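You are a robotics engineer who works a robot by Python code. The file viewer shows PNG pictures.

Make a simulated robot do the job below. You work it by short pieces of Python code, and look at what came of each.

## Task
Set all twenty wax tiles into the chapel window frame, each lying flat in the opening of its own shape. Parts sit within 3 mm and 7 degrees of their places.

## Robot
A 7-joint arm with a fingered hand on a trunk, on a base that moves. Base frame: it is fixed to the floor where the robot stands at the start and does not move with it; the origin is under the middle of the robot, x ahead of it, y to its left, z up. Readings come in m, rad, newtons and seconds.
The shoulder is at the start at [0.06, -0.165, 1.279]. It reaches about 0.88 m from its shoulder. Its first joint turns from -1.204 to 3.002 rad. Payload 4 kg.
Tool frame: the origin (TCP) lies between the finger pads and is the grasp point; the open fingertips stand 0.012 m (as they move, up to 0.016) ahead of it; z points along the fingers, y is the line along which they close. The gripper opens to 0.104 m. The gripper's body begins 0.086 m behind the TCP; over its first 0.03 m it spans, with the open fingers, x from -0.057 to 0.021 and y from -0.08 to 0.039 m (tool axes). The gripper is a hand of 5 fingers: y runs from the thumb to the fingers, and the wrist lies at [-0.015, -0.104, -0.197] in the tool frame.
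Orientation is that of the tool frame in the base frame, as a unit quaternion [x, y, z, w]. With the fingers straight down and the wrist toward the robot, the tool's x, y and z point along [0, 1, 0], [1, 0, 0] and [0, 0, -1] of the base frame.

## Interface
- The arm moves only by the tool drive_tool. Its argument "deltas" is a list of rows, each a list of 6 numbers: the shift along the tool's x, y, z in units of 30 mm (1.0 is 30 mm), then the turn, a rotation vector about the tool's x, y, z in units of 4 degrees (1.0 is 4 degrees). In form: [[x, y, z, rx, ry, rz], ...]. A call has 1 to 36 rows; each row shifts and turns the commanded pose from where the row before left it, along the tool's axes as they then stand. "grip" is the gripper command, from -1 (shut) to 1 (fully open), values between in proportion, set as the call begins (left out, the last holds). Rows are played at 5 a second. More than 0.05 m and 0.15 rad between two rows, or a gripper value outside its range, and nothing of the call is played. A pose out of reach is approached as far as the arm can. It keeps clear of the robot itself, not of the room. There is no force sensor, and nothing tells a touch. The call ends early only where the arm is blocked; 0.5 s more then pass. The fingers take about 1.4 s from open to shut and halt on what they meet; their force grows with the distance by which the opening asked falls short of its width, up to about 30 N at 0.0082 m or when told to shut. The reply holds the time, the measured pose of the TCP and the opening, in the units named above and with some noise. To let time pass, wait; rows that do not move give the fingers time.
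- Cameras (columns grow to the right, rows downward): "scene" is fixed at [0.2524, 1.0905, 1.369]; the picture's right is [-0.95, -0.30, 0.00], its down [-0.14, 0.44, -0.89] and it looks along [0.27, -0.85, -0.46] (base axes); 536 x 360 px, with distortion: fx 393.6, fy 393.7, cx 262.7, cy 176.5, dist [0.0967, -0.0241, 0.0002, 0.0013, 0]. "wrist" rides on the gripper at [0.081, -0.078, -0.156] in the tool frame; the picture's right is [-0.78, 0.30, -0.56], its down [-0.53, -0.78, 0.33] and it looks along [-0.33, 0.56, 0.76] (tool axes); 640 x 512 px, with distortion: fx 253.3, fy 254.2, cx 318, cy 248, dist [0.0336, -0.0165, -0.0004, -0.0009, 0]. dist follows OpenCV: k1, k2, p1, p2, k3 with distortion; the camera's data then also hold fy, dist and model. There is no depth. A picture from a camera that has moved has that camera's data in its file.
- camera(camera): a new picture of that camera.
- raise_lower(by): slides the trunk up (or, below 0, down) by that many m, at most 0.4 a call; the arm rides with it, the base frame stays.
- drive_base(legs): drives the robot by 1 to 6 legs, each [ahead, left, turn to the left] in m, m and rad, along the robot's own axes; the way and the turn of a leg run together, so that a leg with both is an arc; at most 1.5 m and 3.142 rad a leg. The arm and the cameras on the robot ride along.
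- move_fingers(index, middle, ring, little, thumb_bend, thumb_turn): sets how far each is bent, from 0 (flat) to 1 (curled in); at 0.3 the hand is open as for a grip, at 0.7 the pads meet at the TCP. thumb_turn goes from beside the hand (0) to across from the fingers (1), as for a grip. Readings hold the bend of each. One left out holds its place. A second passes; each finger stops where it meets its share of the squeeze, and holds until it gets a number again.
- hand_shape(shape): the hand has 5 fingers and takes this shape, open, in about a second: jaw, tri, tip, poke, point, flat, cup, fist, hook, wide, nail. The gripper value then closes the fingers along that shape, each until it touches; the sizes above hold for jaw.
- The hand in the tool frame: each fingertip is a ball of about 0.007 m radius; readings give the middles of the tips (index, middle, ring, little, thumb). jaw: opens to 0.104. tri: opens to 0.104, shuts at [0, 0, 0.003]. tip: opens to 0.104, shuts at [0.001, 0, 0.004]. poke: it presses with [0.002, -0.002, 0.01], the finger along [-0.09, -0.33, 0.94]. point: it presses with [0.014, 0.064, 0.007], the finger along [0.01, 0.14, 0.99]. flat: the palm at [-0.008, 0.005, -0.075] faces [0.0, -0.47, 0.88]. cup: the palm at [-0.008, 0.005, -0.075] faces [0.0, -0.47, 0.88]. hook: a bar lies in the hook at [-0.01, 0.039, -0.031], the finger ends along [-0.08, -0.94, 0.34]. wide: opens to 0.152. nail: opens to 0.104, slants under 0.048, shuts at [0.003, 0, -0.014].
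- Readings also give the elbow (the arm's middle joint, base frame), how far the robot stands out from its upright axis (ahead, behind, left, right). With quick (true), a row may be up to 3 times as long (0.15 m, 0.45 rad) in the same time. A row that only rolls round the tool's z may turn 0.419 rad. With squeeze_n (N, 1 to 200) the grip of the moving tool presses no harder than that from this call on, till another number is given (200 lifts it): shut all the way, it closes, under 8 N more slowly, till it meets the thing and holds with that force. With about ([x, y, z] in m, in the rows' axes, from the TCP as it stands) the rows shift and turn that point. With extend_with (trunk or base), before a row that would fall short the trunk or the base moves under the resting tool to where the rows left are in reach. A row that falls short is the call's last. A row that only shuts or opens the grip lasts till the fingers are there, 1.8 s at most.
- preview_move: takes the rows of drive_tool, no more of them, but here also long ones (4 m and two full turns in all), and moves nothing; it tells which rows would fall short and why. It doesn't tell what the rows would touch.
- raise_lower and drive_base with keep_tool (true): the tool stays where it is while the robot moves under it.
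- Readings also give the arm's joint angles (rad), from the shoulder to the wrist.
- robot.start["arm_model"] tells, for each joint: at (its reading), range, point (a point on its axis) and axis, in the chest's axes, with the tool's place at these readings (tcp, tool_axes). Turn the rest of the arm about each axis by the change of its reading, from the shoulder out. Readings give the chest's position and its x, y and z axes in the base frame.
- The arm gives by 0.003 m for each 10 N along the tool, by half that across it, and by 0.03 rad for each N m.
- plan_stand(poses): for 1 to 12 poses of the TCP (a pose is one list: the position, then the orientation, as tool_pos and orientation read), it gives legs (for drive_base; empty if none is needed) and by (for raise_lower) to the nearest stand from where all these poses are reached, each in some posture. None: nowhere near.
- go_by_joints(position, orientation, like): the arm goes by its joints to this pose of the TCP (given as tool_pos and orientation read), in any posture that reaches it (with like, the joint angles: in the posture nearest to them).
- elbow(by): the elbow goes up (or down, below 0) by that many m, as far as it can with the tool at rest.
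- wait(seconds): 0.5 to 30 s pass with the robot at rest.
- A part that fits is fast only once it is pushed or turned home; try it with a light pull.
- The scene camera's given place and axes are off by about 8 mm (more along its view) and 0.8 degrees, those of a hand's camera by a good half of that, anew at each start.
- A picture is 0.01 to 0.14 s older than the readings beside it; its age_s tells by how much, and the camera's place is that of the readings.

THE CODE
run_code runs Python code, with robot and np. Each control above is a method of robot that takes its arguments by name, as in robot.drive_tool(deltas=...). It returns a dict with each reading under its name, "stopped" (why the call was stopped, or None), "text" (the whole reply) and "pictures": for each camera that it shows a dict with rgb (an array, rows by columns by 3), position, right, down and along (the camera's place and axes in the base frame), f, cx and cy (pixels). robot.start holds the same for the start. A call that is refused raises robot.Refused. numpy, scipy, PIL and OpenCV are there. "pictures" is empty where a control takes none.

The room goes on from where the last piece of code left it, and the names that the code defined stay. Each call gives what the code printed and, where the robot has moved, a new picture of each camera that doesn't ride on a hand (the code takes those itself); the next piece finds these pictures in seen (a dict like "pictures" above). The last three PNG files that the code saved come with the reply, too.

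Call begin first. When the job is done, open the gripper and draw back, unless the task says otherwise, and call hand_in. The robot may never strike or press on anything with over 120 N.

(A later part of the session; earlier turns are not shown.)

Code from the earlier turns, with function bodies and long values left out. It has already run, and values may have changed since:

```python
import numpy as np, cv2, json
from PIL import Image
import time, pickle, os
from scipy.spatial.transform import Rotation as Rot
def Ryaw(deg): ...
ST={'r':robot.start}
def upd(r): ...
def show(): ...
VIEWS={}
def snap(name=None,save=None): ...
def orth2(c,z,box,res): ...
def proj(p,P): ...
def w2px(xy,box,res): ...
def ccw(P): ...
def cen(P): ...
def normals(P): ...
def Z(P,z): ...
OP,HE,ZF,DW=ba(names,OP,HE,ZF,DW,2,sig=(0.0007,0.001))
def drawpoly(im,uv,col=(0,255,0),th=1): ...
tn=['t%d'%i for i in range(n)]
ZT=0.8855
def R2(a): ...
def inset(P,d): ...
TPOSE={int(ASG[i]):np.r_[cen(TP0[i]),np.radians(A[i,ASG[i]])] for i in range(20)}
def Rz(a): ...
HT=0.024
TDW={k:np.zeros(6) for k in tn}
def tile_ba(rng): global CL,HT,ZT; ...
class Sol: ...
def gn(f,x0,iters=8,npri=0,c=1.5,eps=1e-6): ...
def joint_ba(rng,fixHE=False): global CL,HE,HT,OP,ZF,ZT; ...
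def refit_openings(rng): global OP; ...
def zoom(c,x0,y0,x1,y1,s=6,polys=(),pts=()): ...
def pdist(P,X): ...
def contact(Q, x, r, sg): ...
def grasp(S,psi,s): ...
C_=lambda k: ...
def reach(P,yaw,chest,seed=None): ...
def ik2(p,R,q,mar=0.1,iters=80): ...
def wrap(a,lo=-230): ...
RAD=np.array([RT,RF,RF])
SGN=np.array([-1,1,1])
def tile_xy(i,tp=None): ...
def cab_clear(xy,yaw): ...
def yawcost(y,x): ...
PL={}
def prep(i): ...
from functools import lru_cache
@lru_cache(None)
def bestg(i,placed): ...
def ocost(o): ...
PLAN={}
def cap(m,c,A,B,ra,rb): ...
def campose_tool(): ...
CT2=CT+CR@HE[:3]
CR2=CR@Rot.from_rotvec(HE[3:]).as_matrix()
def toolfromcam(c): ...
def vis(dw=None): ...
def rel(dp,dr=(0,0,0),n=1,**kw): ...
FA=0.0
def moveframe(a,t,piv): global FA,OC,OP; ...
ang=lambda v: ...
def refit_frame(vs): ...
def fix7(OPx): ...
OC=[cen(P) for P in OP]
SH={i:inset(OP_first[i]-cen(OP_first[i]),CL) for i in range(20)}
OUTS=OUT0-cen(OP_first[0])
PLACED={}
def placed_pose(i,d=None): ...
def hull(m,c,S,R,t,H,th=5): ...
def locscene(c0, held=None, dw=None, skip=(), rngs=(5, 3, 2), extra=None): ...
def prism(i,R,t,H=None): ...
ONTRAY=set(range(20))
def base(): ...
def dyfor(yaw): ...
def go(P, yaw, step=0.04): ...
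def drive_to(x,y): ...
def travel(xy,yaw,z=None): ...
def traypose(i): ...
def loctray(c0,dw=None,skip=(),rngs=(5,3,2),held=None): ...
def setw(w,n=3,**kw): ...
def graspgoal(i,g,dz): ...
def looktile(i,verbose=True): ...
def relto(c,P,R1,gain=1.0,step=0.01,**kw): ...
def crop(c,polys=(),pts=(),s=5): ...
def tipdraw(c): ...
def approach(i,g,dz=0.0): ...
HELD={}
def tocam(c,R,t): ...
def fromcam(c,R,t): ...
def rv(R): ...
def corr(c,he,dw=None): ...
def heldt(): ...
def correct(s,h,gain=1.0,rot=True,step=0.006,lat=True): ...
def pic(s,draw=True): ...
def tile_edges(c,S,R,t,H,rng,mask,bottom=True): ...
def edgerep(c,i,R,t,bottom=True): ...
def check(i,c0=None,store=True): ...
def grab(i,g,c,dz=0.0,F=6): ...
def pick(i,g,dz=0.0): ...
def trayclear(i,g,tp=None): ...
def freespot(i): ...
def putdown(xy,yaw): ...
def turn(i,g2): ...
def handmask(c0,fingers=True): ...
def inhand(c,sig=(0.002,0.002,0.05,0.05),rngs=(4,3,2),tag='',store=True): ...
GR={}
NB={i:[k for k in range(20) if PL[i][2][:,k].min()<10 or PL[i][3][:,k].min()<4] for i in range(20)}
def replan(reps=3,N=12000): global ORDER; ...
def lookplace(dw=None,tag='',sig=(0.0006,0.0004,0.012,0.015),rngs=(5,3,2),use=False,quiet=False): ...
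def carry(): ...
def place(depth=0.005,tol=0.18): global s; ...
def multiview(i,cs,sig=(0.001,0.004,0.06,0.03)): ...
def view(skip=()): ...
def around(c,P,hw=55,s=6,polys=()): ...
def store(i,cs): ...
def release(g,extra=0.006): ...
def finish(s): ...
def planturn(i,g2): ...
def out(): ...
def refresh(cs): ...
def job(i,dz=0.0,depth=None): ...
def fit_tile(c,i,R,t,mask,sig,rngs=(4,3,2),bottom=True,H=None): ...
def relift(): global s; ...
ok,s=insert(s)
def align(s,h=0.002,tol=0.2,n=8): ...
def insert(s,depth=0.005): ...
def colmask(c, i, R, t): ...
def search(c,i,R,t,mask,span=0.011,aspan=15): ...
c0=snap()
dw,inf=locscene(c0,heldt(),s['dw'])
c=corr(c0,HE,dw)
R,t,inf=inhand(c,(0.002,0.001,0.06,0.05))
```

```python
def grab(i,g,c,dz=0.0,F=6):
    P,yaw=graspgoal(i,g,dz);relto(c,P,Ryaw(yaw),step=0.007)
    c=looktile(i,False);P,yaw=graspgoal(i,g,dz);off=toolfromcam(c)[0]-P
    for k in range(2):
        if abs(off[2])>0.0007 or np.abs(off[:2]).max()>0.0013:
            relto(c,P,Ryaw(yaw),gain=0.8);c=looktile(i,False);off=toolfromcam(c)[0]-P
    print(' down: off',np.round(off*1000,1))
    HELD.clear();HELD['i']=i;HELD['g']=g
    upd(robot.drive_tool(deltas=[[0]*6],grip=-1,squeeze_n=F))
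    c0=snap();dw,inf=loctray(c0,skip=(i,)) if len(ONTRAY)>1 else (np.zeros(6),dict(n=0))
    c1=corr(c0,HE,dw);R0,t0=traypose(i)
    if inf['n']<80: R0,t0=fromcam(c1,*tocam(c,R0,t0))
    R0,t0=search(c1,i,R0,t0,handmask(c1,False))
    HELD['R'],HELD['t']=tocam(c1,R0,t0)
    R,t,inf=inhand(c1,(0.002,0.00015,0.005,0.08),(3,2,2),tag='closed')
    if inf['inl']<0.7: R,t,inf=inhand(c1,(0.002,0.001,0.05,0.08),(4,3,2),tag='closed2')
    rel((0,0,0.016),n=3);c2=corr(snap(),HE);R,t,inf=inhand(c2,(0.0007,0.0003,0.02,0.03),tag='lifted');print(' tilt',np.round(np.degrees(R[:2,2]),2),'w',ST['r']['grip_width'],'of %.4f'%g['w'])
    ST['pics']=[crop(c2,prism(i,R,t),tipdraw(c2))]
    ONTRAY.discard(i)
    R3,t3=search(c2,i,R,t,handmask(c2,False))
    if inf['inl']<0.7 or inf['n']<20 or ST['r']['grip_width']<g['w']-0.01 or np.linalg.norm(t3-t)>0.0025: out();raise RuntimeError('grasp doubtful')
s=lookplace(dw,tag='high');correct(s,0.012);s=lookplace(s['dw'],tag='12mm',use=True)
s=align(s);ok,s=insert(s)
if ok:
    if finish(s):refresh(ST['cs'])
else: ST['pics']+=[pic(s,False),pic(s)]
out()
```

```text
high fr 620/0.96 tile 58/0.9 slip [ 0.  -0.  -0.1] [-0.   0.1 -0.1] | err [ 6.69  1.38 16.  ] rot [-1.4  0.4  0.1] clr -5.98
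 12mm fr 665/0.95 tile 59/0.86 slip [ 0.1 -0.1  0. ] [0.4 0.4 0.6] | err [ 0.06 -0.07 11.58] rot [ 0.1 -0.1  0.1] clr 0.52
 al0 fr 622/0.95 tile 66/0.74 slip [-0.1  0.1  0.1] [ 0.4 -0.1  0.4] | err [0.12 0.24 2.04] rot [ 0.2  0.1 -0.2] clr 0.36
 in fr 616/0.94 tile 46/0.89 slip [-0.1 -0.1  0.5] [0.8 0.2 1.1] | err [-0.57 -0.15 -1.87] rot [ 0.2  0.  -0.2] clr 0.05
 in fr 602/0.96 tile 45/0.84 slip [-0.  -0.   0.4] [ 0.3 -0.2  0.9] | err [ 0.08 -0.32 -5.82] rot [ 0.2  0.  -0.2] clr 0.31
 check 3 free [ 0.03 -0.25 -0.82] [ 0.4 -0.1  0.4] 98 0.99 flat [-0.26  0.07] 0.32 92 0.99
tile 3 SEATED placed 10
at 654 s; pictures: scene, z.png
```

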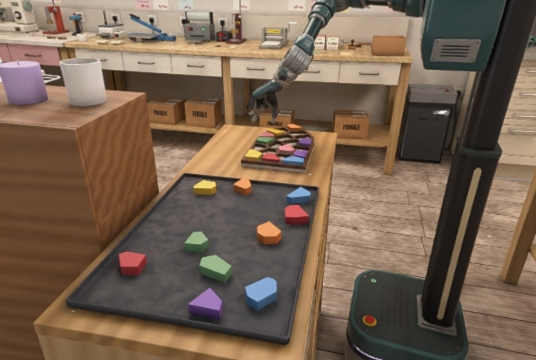

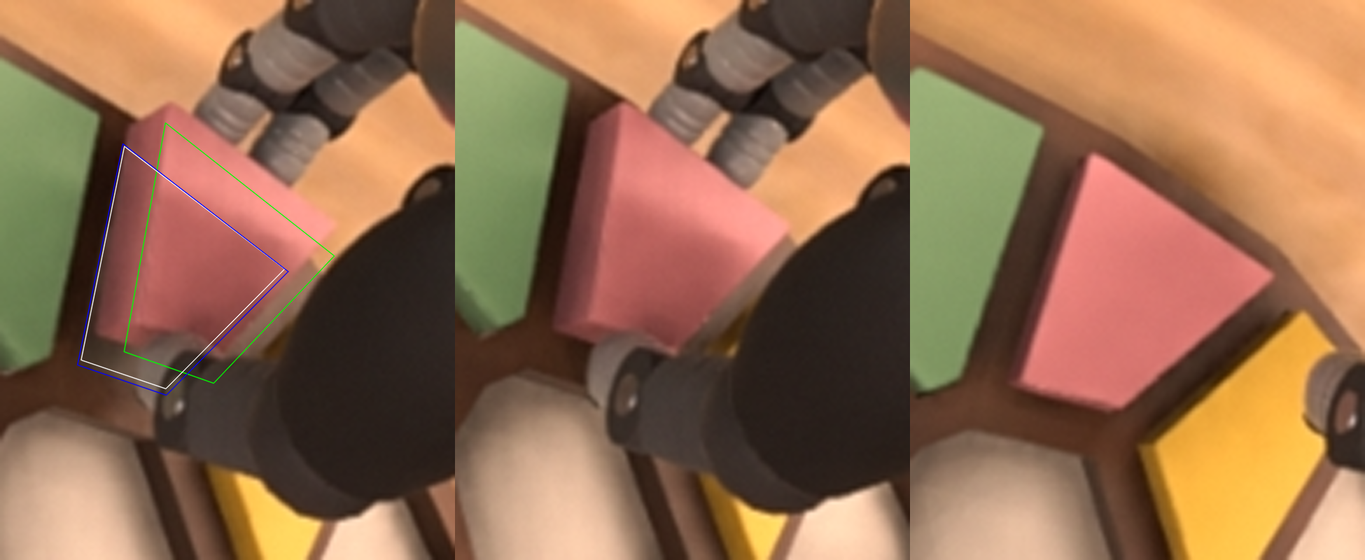

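```python
ims=np.array([orth2(corr(VIEWS[k],HE,TDW[k]),0.875,(0.33,0.79,0.15,0.74),0.0005) for k in tn]).astype(np.float32)
ims[ims.sum(-1)==0]=np.nan;im=np.clip(np.nan_to_num(np.nanmedian(ims,0))*1.6,0,255).astype(np.uint8)
RIM=inset(ccw(np.array([(0.716,0.710),(0.757,0.216),(0.393,0.186),(0.352,0.680)])),0.011)
drawpoly(im,w2px(RIM,(0.33,0.79,0.15,0.74),0.0005));Image.fromarray(im).save('o.png')
_tc=trayclear
def rimclear(i,g,tp=None):
    tp=TPOSE[i] if tp is None else tp
    u=np.array([np.cos(np.radians(g['psi'])),np.sin(np.radians(g['psi']))])
    X=(g['tips']+(0.005+g['du']/2)*SGN[:,None]*u)@R2(tp[2]).T+tp[:2]
    return (-pdist(RIM,X)[0].max()-0.001)*1000
def trayclear(i,g,tp=None): return min(_tc(i,g,tp),rimclear(i,g,tp))
@lru_cache(None)
def bestg(i,placed):
    base,pk,dins,clr=PL[i]
    d=dins[:,list(placed)].min(1) if placed else np.full(len(base),10.)
    rest=[k for k in NB[i] if k not in placed]
    c=clr[:,rest].min(1) if rest else np.full(len(base),50.)
    c=np.minimum(c,RC[i])
    pc=np.minimum(pk+np.maximum(0,3-c)*3,2.5)
    tot=base+np.maximum(0,5-d)*1.4+pc
    j=int(tot.argmin());return float(tot[j]),j,float(d[j]),float(c[j]),bool(pc[j]>=2.5)
RC={i:np.array([rimclear(i,g) for g in GR[i]]) for i in ONTRAY}
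NB={i:[k for k in range(20) if k!=i] for i in range(20)}
replan(3,5000)
```

```text
69.08631892690784
5 purple cost 4.3 q0 15 [-1, 0, 0] s 4 du 0.1 w 50 place -36 pick -21 dins 10.0 clr 4.5 
7 green cost 9.3 q0 13 [-13, 0, -7] s -5 du 2.0 w 58 place -128 pick -179 dins 10.0 clr 35.6 REGRASP
8 red cost 2.0 q0 5 [-5, 0, 0] s -2 du 0.0 w 52 place 24 pick -66 dins 10.0 clr 5.9 
14 orange cost 4.5 q0 8 [-8, -5, -5] s 0 du 1.6 w 44 place -28 pick -123 dins 10.0 clr 37.1 
19 green cost 10.8 q0 14 [14, 3, -2] s 0 du 0.4 w 44 place -22 pick -65 dins -0.0 clr 50.0 
15 yellow cost 4.0 q0 4 [4, 2, 2] s 0 du 0.5 w 48 place -140 pick -15 dins 10.0 clr 37.1 
17 orange cost 0.5 q0 1 [1, -1, -1] s 2 du 0.2 w 43 place -44 pick -15 dins 10.0 clr 12.0 
16 blue cost 10.4 q0 3 [3, 1, 1] s 0 du 0.3 w 40 place -42 pick -217 dins -0.0 clr 7.8 REGRASP
10 red cost 10.0 q0 7 [-7, -7, -7] s 0 du 2.1 w 41 place -84 pick -81 dins -0.0 clr 33.4 
1 blue cost 13.3 q0 11 [-11, 2, -6] s 11 du 1.7 w 60 place -92 pick -119 dins -0.0 clr 3.1
at 654 s; pictures: o.png
```

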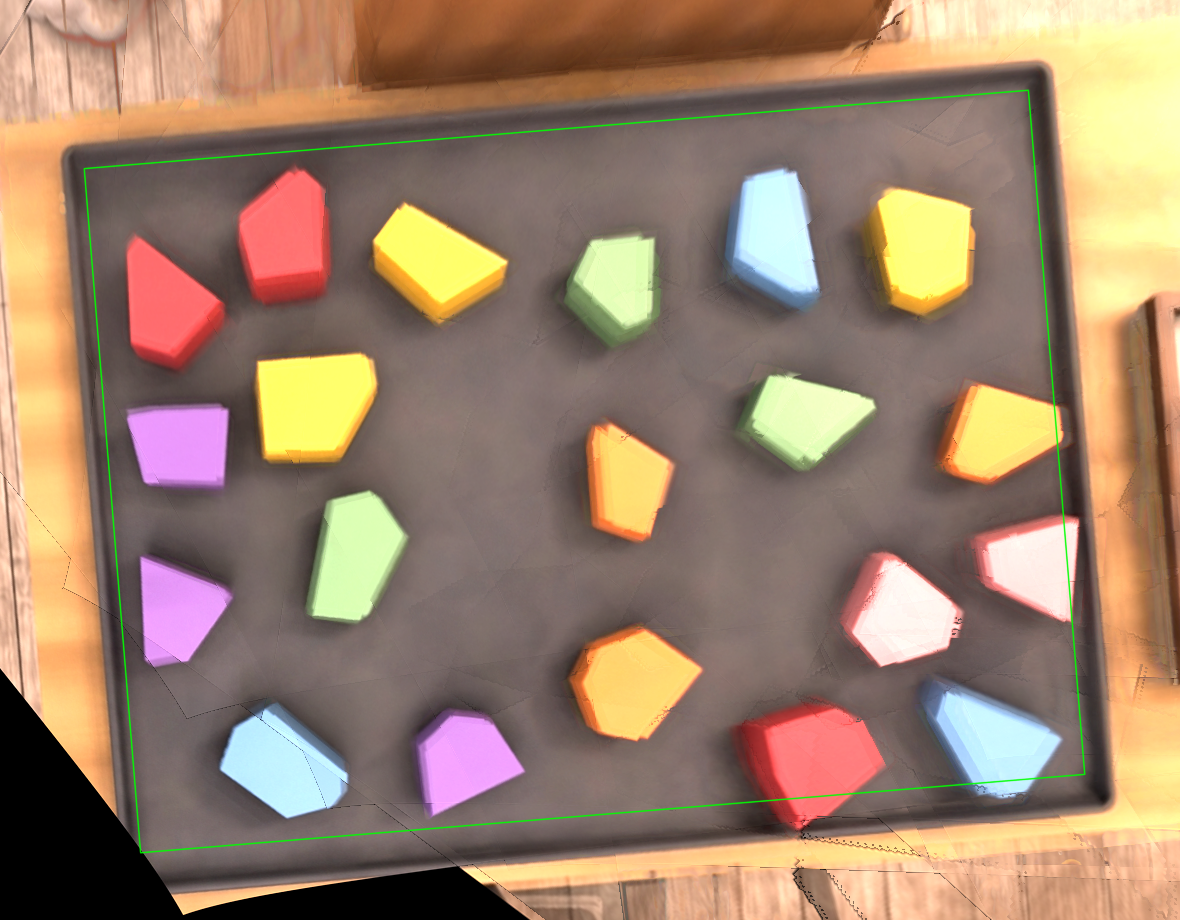

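```python
job(5)
```

```text
clear on tray 4.5
 tray {'n': 163, 'med': 0.12, 'inl': 0.93} dw [0.6 0.4 1.7] tile 78 0.119 0.95 moved [0.1 0.1 0.4]
 tray {'n': 159, 'med': 0.125, 'inl': 0.89} dw [ 1.  -0.2  0.8] tile 79 0.107 0.89 moved [-0.1  0.1 -0.4]
 above: off [-0.4 -1.5 14.7]
 down: off [-0.1 -0.7 -0.4]
 search score 1.00 shift [ -5. -11.] turn -2.5
 hand closed 27 0.304 0.7 d [-0.63 -1.2   0.  ] [0.17 0.14 4.25] sd b-0.01
 hand lifted 22 0.284 0.73 d [-0.23 -0.58  0.04] [ 0.8   0.73 -0.55] sd b-0.04
 tilt [ 0.91 -0.97] w 0.0455 of 0.0498
 search score 0.87 shift [0. 1.] turn -2.5
 high* fr 465/0.98 tile 20/0.75 slip [ 0.3  0.5 -0.1] [1.1 0.4 0.2] | err [-0.25  3.6  24.03] rot [2.5 1.1 0.2] clr -2.92
 12mm fr 418/0.95 tile 25/0.76 slip [ 0.2  0.1 -0. ] [ 0.3 -0.1 -0.3] | err [ 1.06 -0.62 12.3 ] rot [-0.  -0.   0.3] clr -0.66
 al0 fr 392/0.93 tile 11/0.73 slip [ 0.5 -0.4  0.2] [ 0.9 -0.9 -2.8] | err [1.15 0.05 4.5 ] rot [ 0.1 -0.1 -0.3] clr -0.37
 al1 fr 394/0.91 tile 10/0.5 slip [ 0.6 -0.6  0.3] [ 1.2 -1.3 -3.8] | err [0.21 0.45 2.96] rot [ 0.2 -0.  -0.2] clr 0.06
 al2 fr 398/0.93 tile 11/0.64 slip [ 0.5 -0.5  0.2] [ 1.5 -1.4 -4.3] | err [0.1  0.21 2.73] rot [ 0.3 -0.  -0.2] clr 0.32
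 in fr 399/0.91 tile 13/0.62 slip [ 0.2  0.1 -1.7] [-3.   0.7  0.4] | err [0.63 0.75 1.7 ] rot [ 0.6  0.2 -0.3] clr -0.36
 CAUGHT?
at 687 s; pictures: scene, z.png
```

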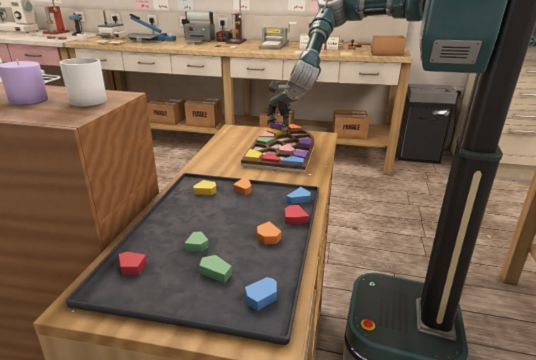

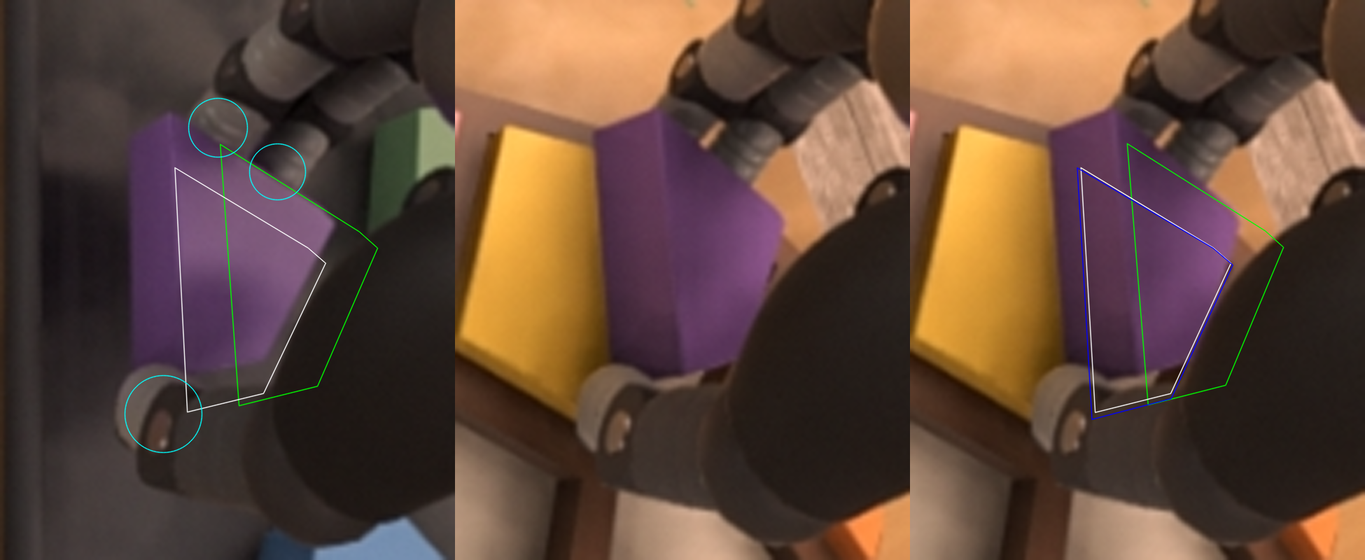

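```python
rel((0,0,0.028),n=8)
c0=snap();dw,inf=locscene(c0,None,s['dw']);c=corr(c0,HE,dw);print(inf,np.round(dw*1000,1),ST['r']['grip_width'],ST['r']['fingertips'])
Image.fromarray(zoom(c,255,225,385,385,7)).save('z.png')
```

```text
{'n': 451, 'med': 0.099, 'inl': 0.91} [-2.2 -0.7 -0.5 -0.7 -1.6  1.1] 0.045 [[0.0089, 0.0286, 0.0041], [-0.009, 0.0297, 0.0041], [-0.0249, -0.0037, -0.0664], [-0.0371, -0.0046, -0.0715], [-0.001, -0.032, 0.0036]]
at 689 s; pictures: scene, z.png
```

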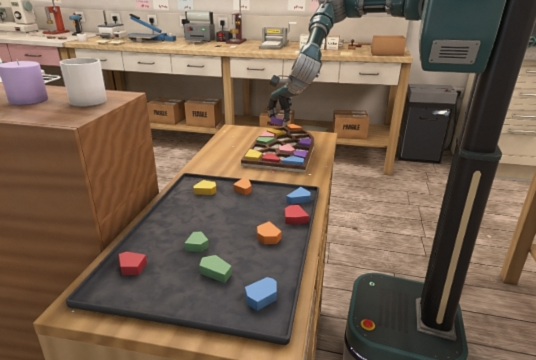

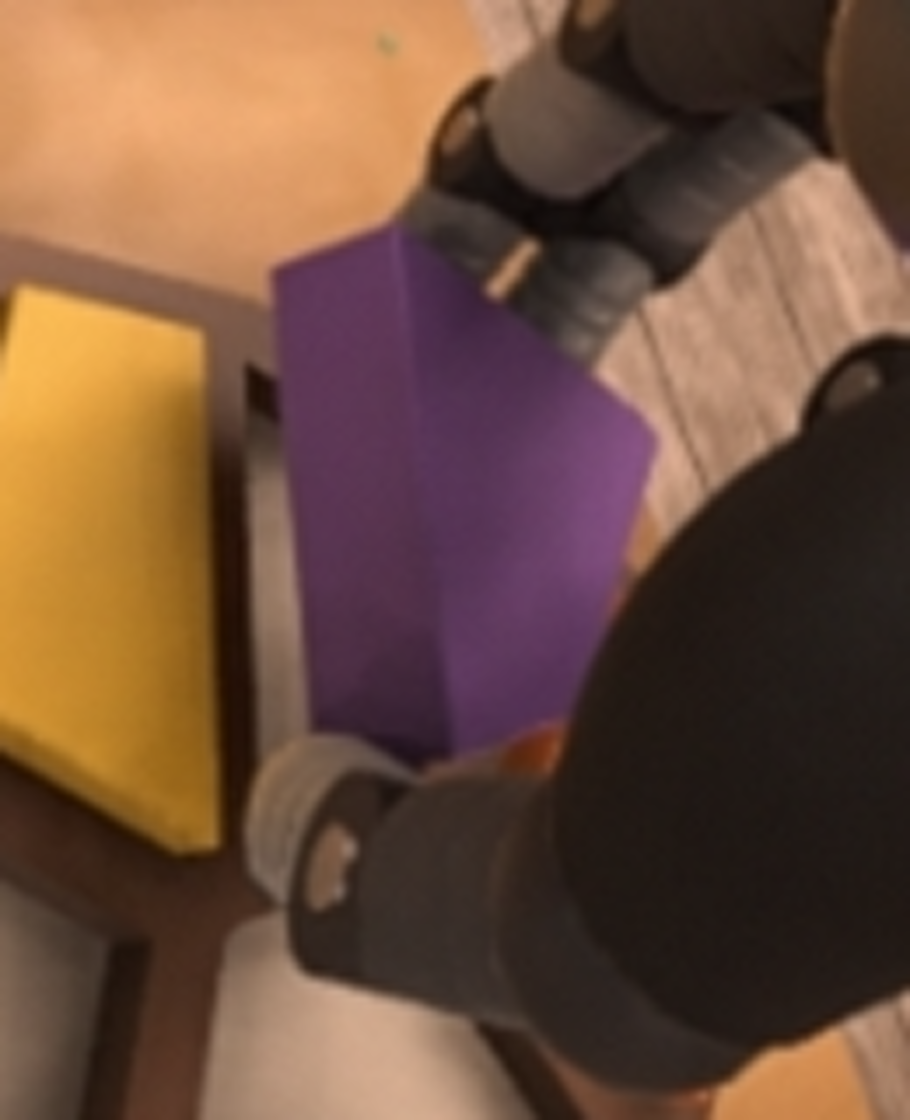

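```python
uv=(np.array([(398,226),(640,415),(657,437),(450,757),(273,273)])+0.5)/7-0.5+[255,225]
X=np.vstack([Z(SH[5][[4,3,2,0]],0),Z(SH[5][[4]],-HT)])
R0,t0=fromcam(c,HELD['R'],HELD['t'])
sol=gn(lambda x:np.r_[(proj(c,X@(Rot.from_rotvec(x[3:]).as_matrix()@R0).T+t0+x[:3])-uv).ravel()/0.5,x/np.array([.02,.02,.004,1,1,1])],np.zeros(6),iters=15,npri=6,c=50)
print(np.round(sol.fun,1),np.round(sol.x[:3]*1000,1),np.round(np.degrees(sol.x[3:]),1))
HELD['R'],HELD['t']=tocam(c,Rot.from_rotvec(sol.x[3:]).as_matrix()@R0,t0+sol.x[:3])
R,t,inf=inhand(c,(0.002,0.002,0.06,0.05),(2,2));print('normal',R[:,2],np.degrees(np.arccos(R[2,2])),CR2@HELD['t']+CT2)
Image.fromarray(crop(c,prism(5,R,t),tipdraw(c))).save('z.png')
print(freespot(5),PLAN[5]['psi'])
```

```text
[-0.4  0.  -2.2 -1.6  1.6  1.5  0.2  0.2  0.8 -0.2  0.3  0.2  0.   0.2 -0.1  0.1] [6.9 5.  0.2] [11.4 -3.9  3.1]
 hand  46 0.122 0.89 d [-0.57  2.19  2.79] [ 1.65 -2.49  1.88] sd b0.11
normal [-0.09728285 -0.23076044  0.96813515] 14.502858212303064 [-0.0072997   0.00570781 -0.00338061]
(np.float64(0.06854253173272688), array([0.52, 0.36])) -36
at 689 s; pictures: z.png
```

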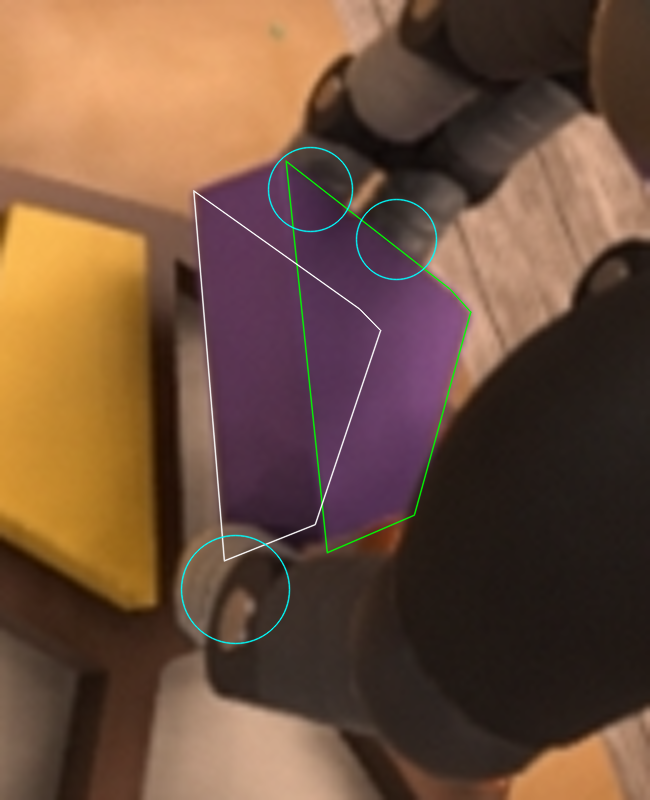

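```python
travel(np.array([0.52,0.36]),-36,ZT+0.035)
c0=snap();dw,inf=loctray(c0,held=heldt());c=corr(c0,HE,dw);print(inf)
R,t,inf=inhand(c,(0.002,0.002,0.08,0.05),(4,3,2));ST['pics']=[crop(c,prism(5,R,t),tipdraw(c))]
if inf['inl']>0.7 and inf['n']>30:
    for h in(0.008,0.0008):
        p,Rt=toolfromcam(c);lv=Rot.from_rotvec(np.cross(R[:,2],[0,0,1])).as_matrix()
        relto(c,np.r_[t[:2],ZT+h]+lv@(p-t),lv@Rt,step=0.005)
        c0=snap();dw,inf=loctray(c0,held=heldt());c=corr(c0,HE,dw);R,t,inf=inhand(c,(0.001,0.001,0.05,0.03));print('h',(t[2]-ZT)*1000,R[:,2])
    ST['pics'].append(crop(c,prism(5,R,t)))
    setw(0.060,n=6);TPOSE[5]=np.r_[t[:2],np.arctan2(R[1,0],R[0,0])];ONTRAY.add(5);HELD.clear()
    rel((0,0,0.03),n=4);go([t[0],t[1],ZT+0.035],-36);c=looktile(5);ST['pics'].append(crop(c,prism(5,*traypose(5))))
out()
```

```text
{'n': 287, 'med': 0.11, 'inl': 0.95}
 hand  53 0.07 0.89 d [-0.3   1.59  1.78] [-0.63  0.78 -0.6 ] sd b0.08
 hand  57 0.129 0.82 d [ 0.77 -0.13 -0.22] [-0.66  2.25 -1.72] sd b-0.01
h 6.97119127369783 [0.03781001 0.00881543 0.99924606]
 hand  57 0.13 0.84 d [ 0.15 -0.28 -0.18] [-0.79  0.94  0.77] sd b-0.07
h 4.1924577139274 [0.02422259 0.00906173 0.99966552]
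 tray {'n': 368, 'med': 0.102, 'inl': 0.92} dw [0.3 0.2 0.6] tile 75 0.101 0.99 moved [ 1.3 -3.   1.3]
at 706 s; pictures: scene, z.png
```

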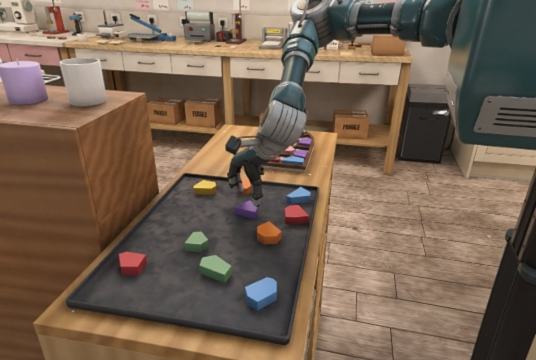

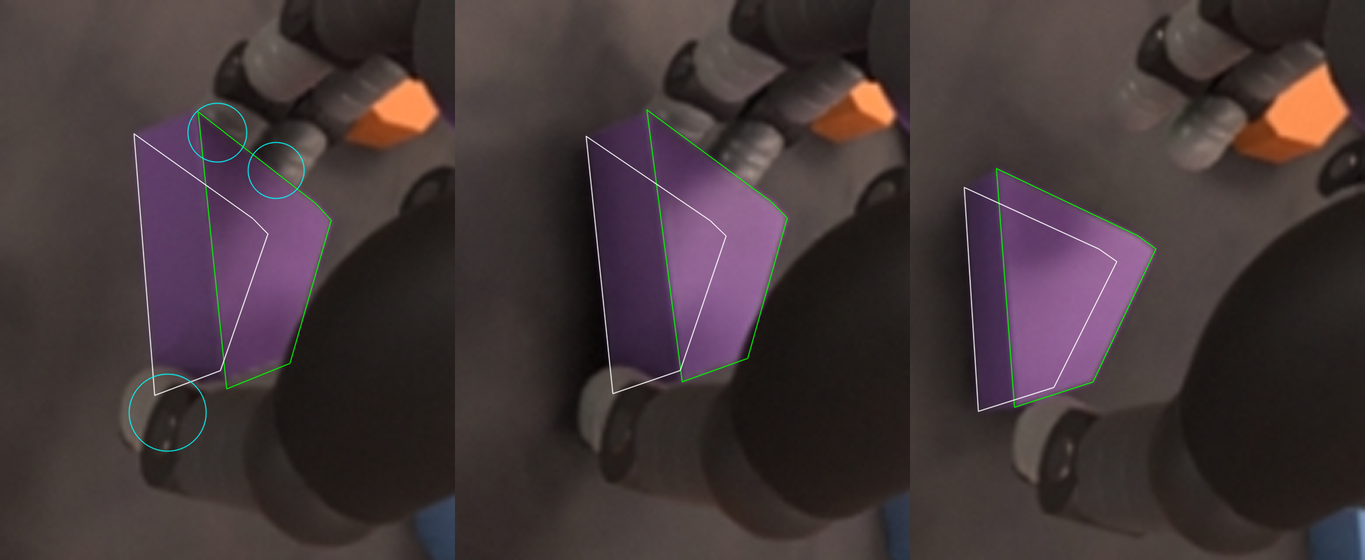

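```python
def tipgap(c,i,R,t):
    p,Rt=toolfromcam(c);F=np.array(c['read']['fingertips'])[[4,0,1]]@Rt.T+p
    L=(F-t)@R;return (pdist(SH[i],L[:,:2])[0]-RAD)*1000,-L[:,2]*1000
def grab(i,g,c,dz=0.0,F=6):
    P,yaw=graspgoal(i,g,dz);relto(c,P,Ryaw(yaw),step=0.007)
    c=looktile(i,False);P,yaw=graspgoal(i,g,dz);off=toolfromcam(c)[0]-P
    for k in range(3):
        if abs(off[2])>0.0006 or np.abs(off[:2]).max()>0.0013:
            relto(c,P,Ryaw(yaw),gain=0.8);c=looktile(i,False);off=toolfromcam(c)[0]-P
    print(' down: off',np.round(off*1000,1))
    HELD.clear();HELD['i']=i;HELD['g']=g
    upd(robot.drive_tool(deltas=[[0]*6],grip=-1,squeeze_n=F))
    c0=snap();dw,inf=loctray(c0,skip=(i,)) if len(ONTRAY)>1 else (np.zeros(6),dict(n=0))
    c1=corr(c0,HE,dw);R0,t0=traypose(i)
    if inf['n']<120: R0,t0=fromcam(c1,*tocam(c,R0,t0))
    m=handmask(c1,False);cand=[]
    for Rs,ts in((R0,t0),search(c1,i,R0,t0,m,0.005,10),search(c1,i,R0,t0,m)):
        R,t,inf=fit_tile(c1,i,Rs,ts,m,(0.002,0.00015,0.005,0.08),(4,3,2));gp=tipgap(c1,i,R,t)[0]
        cand.append((inf['n']*inf['inl']-3*np.maximum(0,np.abs(gp+2)-1.5).sum(),R,t,inf,gp))
    sc,R,t,inf,gp=max(cand,key=lambda a:a[0]);print(' closed',[round(float(a[0])) for a in cand],inf,'moved',np.round((t-t0)*1000,1),np.round(rv(R@R0.T),1),'gap',np.round(gp,1))
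    HELD['R'],HELD['t']=tocam(c1,R,t)
    rel((0,0,0.016),n=3);c2=corr(snap(),HE);R,t,inf=inhand(c2,(0.0007,0.0003,0.02,0.03),tag='lifted');gp,dp=tipgap(c2,i,R,t)
    print(' tilt',np.round(np.degrees(R[:2,2]),2),'w',ST['r']['grip_width'],'of %.4f'%g['w'],'gap',np.round(gp,1),'depth',np.round(dp,1))
    ST['pics']=[crop(c2),crop(c2,prism(i,R,t),tipdraw(c2))];ONTRAY.discard(i)
    if inf['inl']<0.7 or inf['n']<30 or np.abs(gp+2).max()>3.5: out();raise RuntimeError('grasp doubtful')
def take(i,dz=0.0):
    g=PLAN[i];P,y=graspgoal(i,g,0)
    if yawcost(y,P[0])>50 or cab_clear(P[:2],y)<0.015 or trayclear(i,g)<2.5: turn(i,g)
    print('clear on tray %.1f'%trayclear(i,g));assert trayclear(i,g)>2.5
    pick(i,g,dz);out()
def put(depth=0.005):
    ok=place(depth);out()
    if ok:refresh(ST['cs'])
take(5)
```

```text
clear on tray 28.4
 tray {'n': 381, 'med': 0.139, 'inl': 0.92} dw [ 0.5 -0.2  0.3] tile 73 0.127 0.89 moved [ 0.  -0.1  0.3]
 tray {'n': 356, 'med': 0.116, 'inl': 0.92} dw [ 0.3 -0.5 -0.7] tile 80 0.121 0.99 moved [-0.2  0.1 -0.3]
 above: off [ 0.3  1.5 14.1]
 down: off [ 0.3 -0.   0. ]
 search score 1.09 shift [-1.  0.] turn 0.0
 search score 1.09 shift [-1.  0.] turn 0.0
 closed [43, 43, 43] {'n': 55, 'med': 0.197, 'inl': 0.78, 'sd': 'b-0.01'} moved [-1.   0.2 -0. ] [-0.1  0.1  0.4] gap [-1.8 -1.6 -1.2]
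 hand lifted 50 0.142 0.8 d [-0.12 -0.22  0.02] [ 0.78 -0.58  0.36] sd b-0.05
 tilt [-0.39 -0.56] w 0.045 of 0.0498 gap [-1.8 -1.5 -1.2] depth [2.6 4.2 3.2]
at 718 s; pictures: scene, z.png
```

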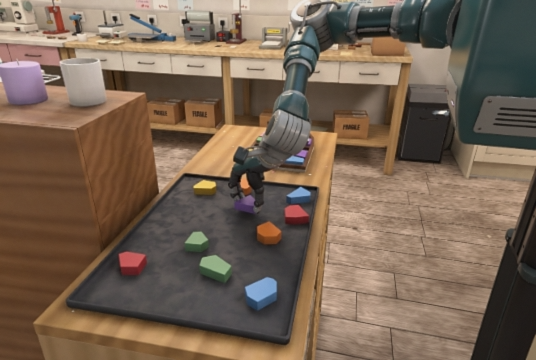

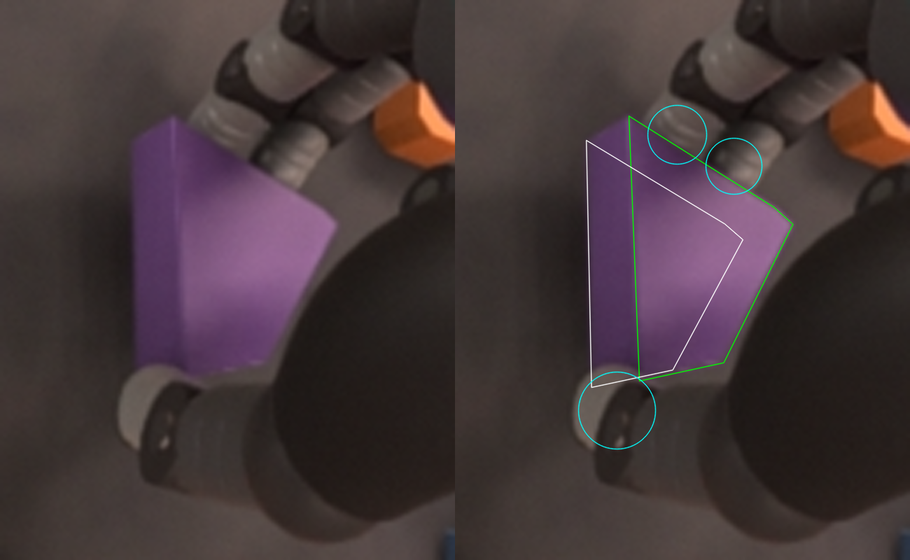

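```python
put()
```

```text
high fr 441/0.91 tile 54/0.76 slip [ 0.3 -0.  -0.1] [ 0.2  0.4 -0.1] | err [-2.67  0.17 21.66] rot [ 0.5 -0.5 -0.1] clr -2.02
 12mm fr 419/0.89 tile 51/0.8 slip [ 0.1 -0.   0. ] [0.5 0.2 0.1] | err [ 0.5  -0.3  12.23] rot [-0.2  0.2 -0.1] clr 0.02
 al0 fr 380/0.91 tile 53/0.51 slip [0.4 1.2 0.3] [ 4.  -2.1  0.8] | err [ 0.59 -0.46  2.82] rot [ 0.  -0.   0.3] clr -0.17
 al1 fr 377/0.92 tile 51/0.71 slip [0.1 0.3 0.1] [ 0.7 -0.3 -0.1] | err [-0.26  0.01  1.72] rot [ 0.  -0.   0.3] clr 0.30
 in fr 376/0.89 tile 39/1.0 slip [ 0.2  0.  -0.3] [-0.8  0.7  0. ] | err [-0.21  0.52 -1.99] rot [ 0.  -0.   0.3] clr 0.06
 in fr 355/0.89 tile 35/0.89 slip [ 0.2  0.  -0.7] [-0.8 -0.6  0.2] | err [-0.26 -0.01 -4.72] rot [0.  0.  0.3] clr 0.29
 check 5 free [ 0.37 -0.4  -0.58] [ 0.8 -0.8  1.2] 114 1.0 flat [ 0.39 -0.21] 1.08 114 0.97
tile 5 SEATED placed 11
at 736 s; pictures: scene, z.png
```

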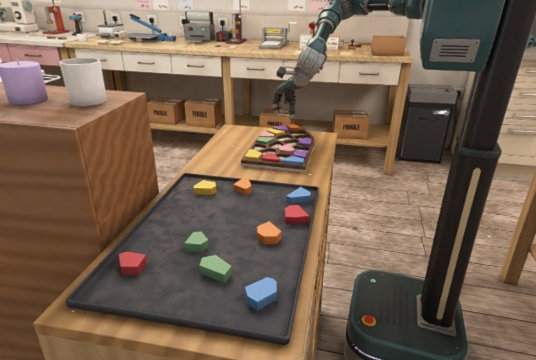

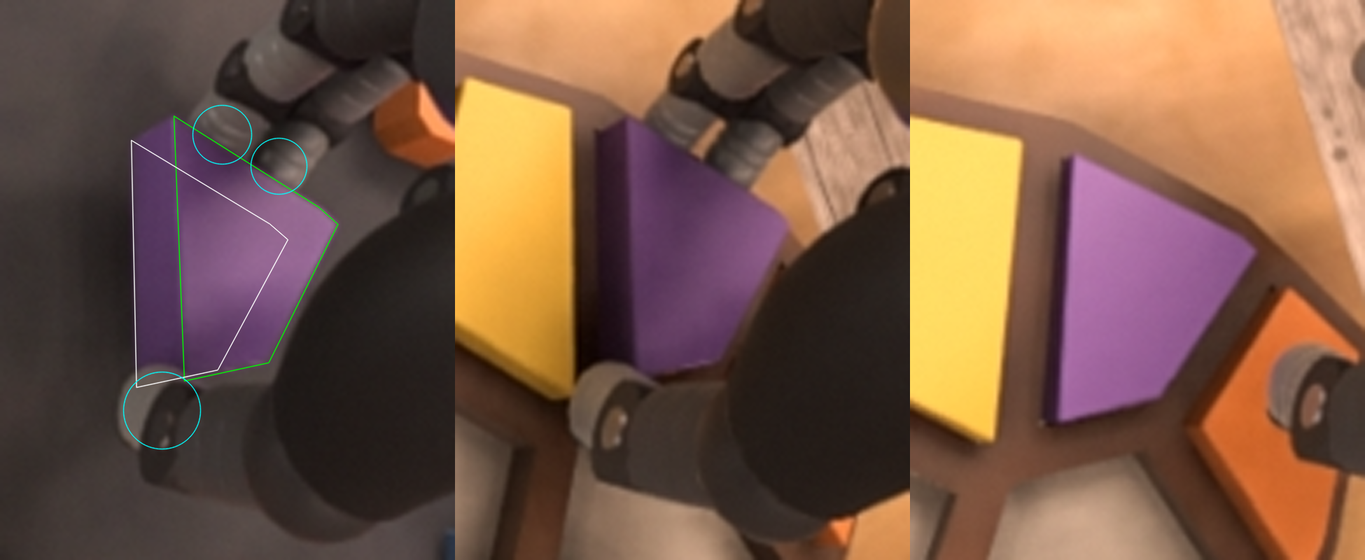

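```python
take(8)
```

```text
clear on tray 5.9
 tray {'n': 240, 'med': 0.119, 'inl': 0.93} dw [-0.6  0.7  0.7] tile 83 0.113 0.96 moved [ 0.2 -0.1 -0. ]
 tray {'n': 242, 'med': 0.096, 'inl': 0.93} dw [-0.3 -0.   0.3] tile 84 0.119 0.9 moved [ 0.1 -0.1  0.2]
 above: off [-1.  -1.  13.9]
 down: off [0.1 0.2 0.1]
 search score 1.42 shift [-1.  1.] turn 0.0
 search score 1.42 shift [-1.  1.] turn 0.0
 closed [58, 58, 58] {'n': 59, 'med': 0.079, 'inl': 0.98, 'sd': 'b-0.03'} moved [-0.7  0.8 -0. ] [ 0.3  0.1 -0.3] gap [-1.5 -2.8 -1.4]
 hand lifted 60 0.069 0.97 d [ 0.11 -0.06  0.07] [ 0.91 -0.16 -0.31] sd b0.09
 tilt [-0.07 -1.21] w 0.0473 of 0.0519 gap [-1.5 -2.9 -1.4] depth [3.  3.6 3.9]
at 752 s; pictures: scene, z.png
```

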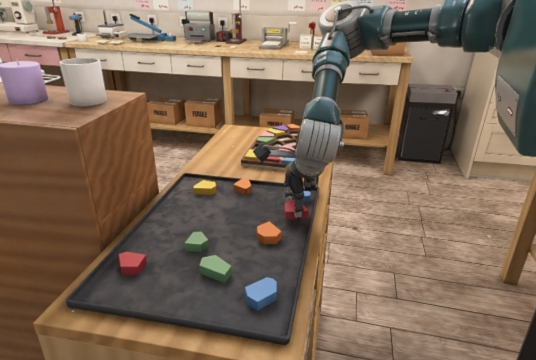

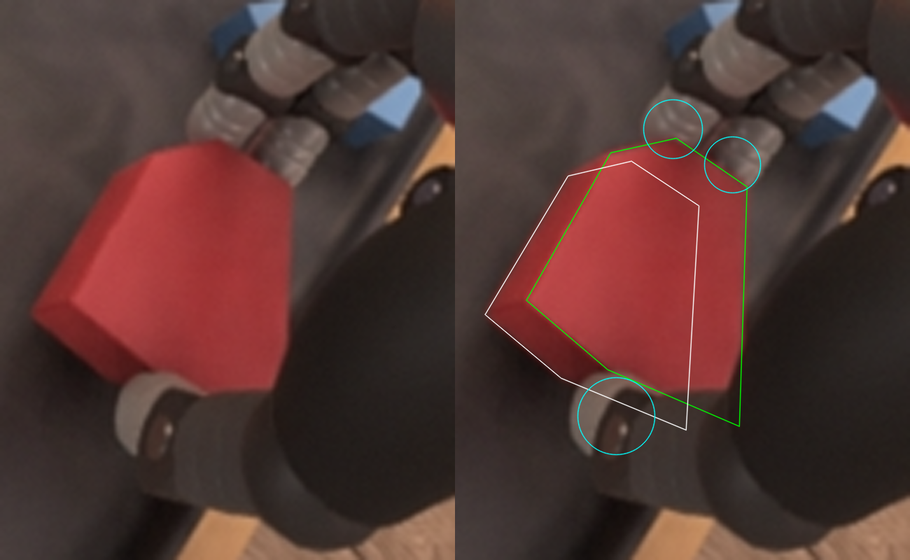

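```python
put();os.replace('z.png','z0.png')
if 8 in PLACED: take(14)
```

```text
high fr 835/0.97 tile 47/0.81 slip [-0.   0.1 -0.1] [-0.5 -0.3 -0. ] | err [-0.12 -0.83 22.58] rot [-0.1  1.   0.4] clr -0.09
 12mm fr 831/0.94 tile 55/0.82 slip [-0.2  0.2 -0.2] [-0.4 -0.8  0. ] | err [ 0.03  0.44 11.25] rot [ 0.4 -0.1 -0.1] clr 0.20
 al0 fr 813/0.94 tile 56/0.84 slip [-0.2  0.3 -0.2] [-0.7 -0.9 -0. ] | err [ 0.92 -0.93  2.2 ] rot [ 0.  -0.2 -0.1] clr -0.69
 al1 fr 810/0.93 tile 58/0.83 slip [-0.3  0.2 -0.2] [-0.4 -0.9 -0.2] | err [-0.24  0.41  2.34] rot [ 0.  -0.2 -0.1] clr 0.16
 al2 fr 808/0.94 tile 58/0.86 slip [-0.3  0.2 -0.3] [-0.4 -0.9 -0.2] | err [-0.55  0.12  1.9 ] rot [ 0.  -0.2 -0.1] clr 0.13
 al3 fr 809/0.93 tile 58/0.81 slip [-0.2  0.2 -0.2] [-0.2 -0.7 -0.2] | err [-0.5   0.1   1.92] rot [ 0.  -0.2 -0.1] clr 0.18
 in fr 801/0.94 tile 39/0.85 slip [ 0.   0.1 -0.8] [-0.4 -1.2  0.2] | err [-0.64 -0.14 -2.42] rot [ 0.  -0.2 -0.1] clr -0.03
 in fr 803/0.94 tile 39/0.9 slip [-0.   0.  -0.8] [-0.4 -1.2  0.1] | err [ 0.1  -0.37 -4.85] rot [ 0.  -0.2 -0.1] clr 0.27
 check 8 free [-0.06 -0.35  0.78] [ 1.1  0.7 -0.1] 87 0.89 flat [ 0.23 -0.39] -0.12 87 0.9
tile 8 SEATED placed 12
 poor fits [(13, 125, 0.77)]
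clear on tray 37.1
 tray {'n': 320, 'med': 0.182, 'inl': 0.89} dw [ 1.3 -0.5  0.3] tile 85 0.074 0.95 moved [ 0.2 -0.1  0.1]
 tray {'n': 224, 'med': 0.142, 'inl': 0.87} dw [ 2.  -0.7 -0.7] tile 84 0.09 0.94 moved [ 0.  -0.1  0.2]
 above: off [-0.2  0.6 13.5]
 down: off [ 0.1  0.1 -0.3]
 search score 1.68 shift [2. 1.] turn 0.0
 search score 1.68 shift [2. 1.] turn 0.0
 closed [54, 54, 54] {'n': 56, 'med': 0.088, 'inl': 0.96, 'sd': 'b-0.10'} moved [ 1.   1.3 -0. ] [ 0.2 -0.2  1.8] gap [-1.6 -1.9 -2.2]
 hand lifted 54 0.083 0.93 d [ 0.11  0.12 -0.04] [ 0.46  0.33 -0.31] sd b-0.02
 tilt [ 0.02 -0.78] w 0.0395 of 0.0444 gap [-1.8 -1.8 -2. ] depth [3.9 3.2 4.1]
at 795 s; pictures: scene, z0.png, z.png
```

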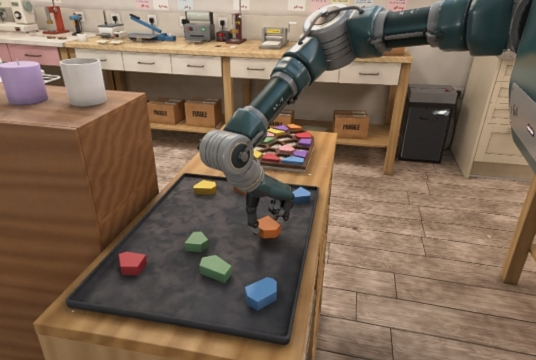

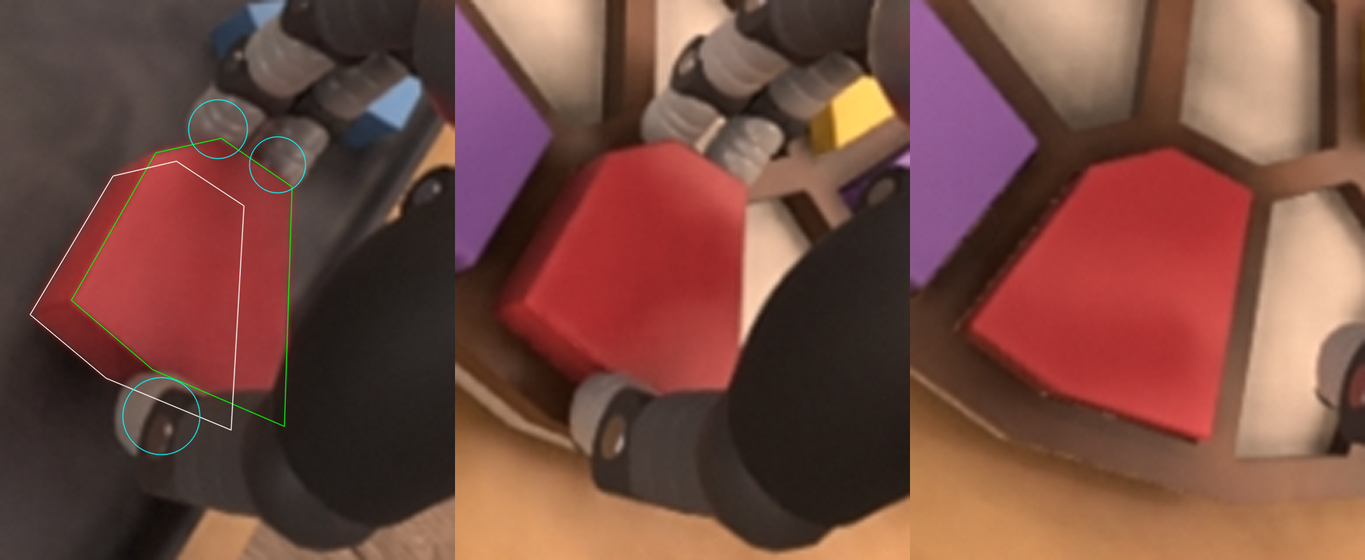

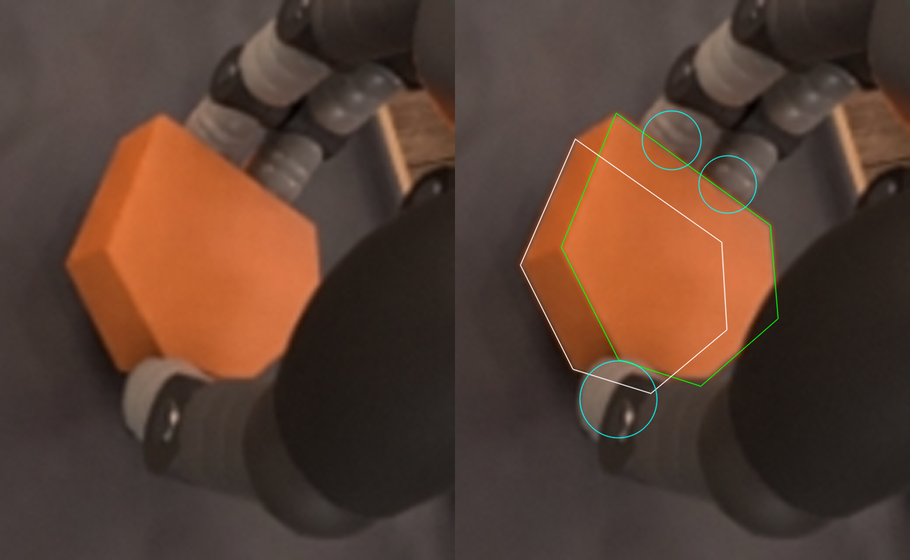

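```python
put();os.replace('z.png','z0.png')
if 14 in PLACED: take(19,dz=0.0018)
```

```text
high fr 513/0.94 tile 54/0.93 slip [-0.1 -0.1 -0. ] [ 0.5 -0.1  0.1] | err [ 0.17 -0.7  22.38] rot [0.  0.6 0.1] clr -0.04
 12mm fr 519/0.93 tile 54/0.93 slip [-0.2  0.3 -0.2] [-0.2 -0.2 -0.3] | err [-0.84  0.67 12.02] rot [-0.2  0.1  0.1] clr -0.39
 al0 fr 497/0.93 tile 55/0.69 slip [-0.6  0.6  0.2] [ 0.7  0.6 -0.3] | err [0.09 0.06 1.51] rot [-0.1 -0.  -0.2] clr 0.51
 in fr 494/0.93 tile 34/0.97 slip [-0.1 -0.  -0.8] [ 0.1 -0.7 -0.2] | err [ 0.55 -0.17 -2.01] rot [-0.1 -0.  -0.2] clr 0.02
Traceback (most recent call last):
  File "code59", line 33, in put
    ok=place(depth);out()
  File "code40", line 4, in place
    s=align(carry(),tol=tol);ok,s=insert(s,depth)
                                  ~~~~~~^^^^^^^^^
  File "code51", line 11, in insert
    s=lookplace(s['dw'],tag='in',rngs=(3,2),sig=(0.0002,0.003,0.03,0.01))
  File "code38", line 5, in lookplace
    ST['bad']=corr(c0,HE);raise RuntimeError('frame not where expected %s %s'%(inf,dw))
                          ^^^^^^^^^^^^^^^^^^^^^^^^^^^^^^^^^^^^^^^^^^^^^^^^^^^^^^^^^^^^^
RuntimeError: frame not where expected {'n': 391, 'med': 0.279, 'inl': 0.62} [ 0.00038823 -0.00132106 -0.00126253  0.00104485  0.00219925 -0.00733381]
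at 810 s; pictures: scene
```

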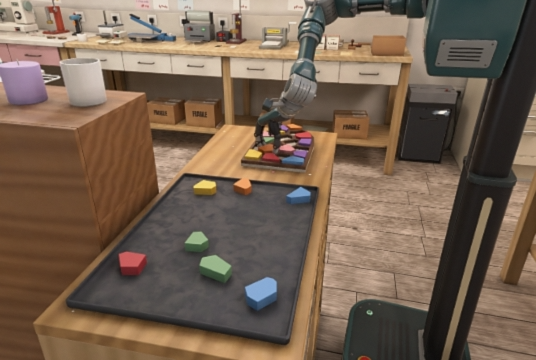

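```python
def overlay(c,x0=0,y0=120,x1=440,y1=512,sc=3):
    polys=[(Z(OP[k],ZF),(0,0,255)) for k in range(20) if k not in PLACED]+[(Z(OUTS@R2(FA).T+OC[0],ZF),(255,255,255))]
    for k in PLACED: R,t=placed_pose(k);polys.append((Z(SH[k],0)@R.T+t,(0,255,0)))
    return zoom(c,x0,y0,x1,y1,sc,polys)
c0=snap();show()
for cc,d0 in((ST['bad']['raw'],None),(c0,None),(c0,s['dw'])):
    dw,inf=locscene(cc,heldt(),d0);print(np.round(dw*1000,2),inf)
print(np.round(s['dw']*1000,2))
Image.fromarray(overlay(corr(c0,HE,dw))).save('z.png')
```

```text
p [0.5751 0.0129 0.8948] yaw -30.8 z [ 0.012 -0.    -1.   ] w 0.0394 q [1.548, 0.23, -2.241, 1.803, -2.32, 1.372, -0.723] t 810.7
[-0.9   0.28 -0.87 -1.09 -0.   -0.6 ] {'n': 481, 'med': 0.105, 'inl': 0.93}
[-0.89  0.35 -0.86 -1.18 -0.04 -0.65] {'n': 482, 'med': 0.107, 'inl': 0.93}
[-0.89  0.35 -0.86 -1.18 -0.04 -0.65] {'n': 482, 'med': 0.107, 'inl': 0.93}
[-0.47  0.57  0.33 -0.34  0.46  0.43]
at 811 s; pictures: scene, z.png
```

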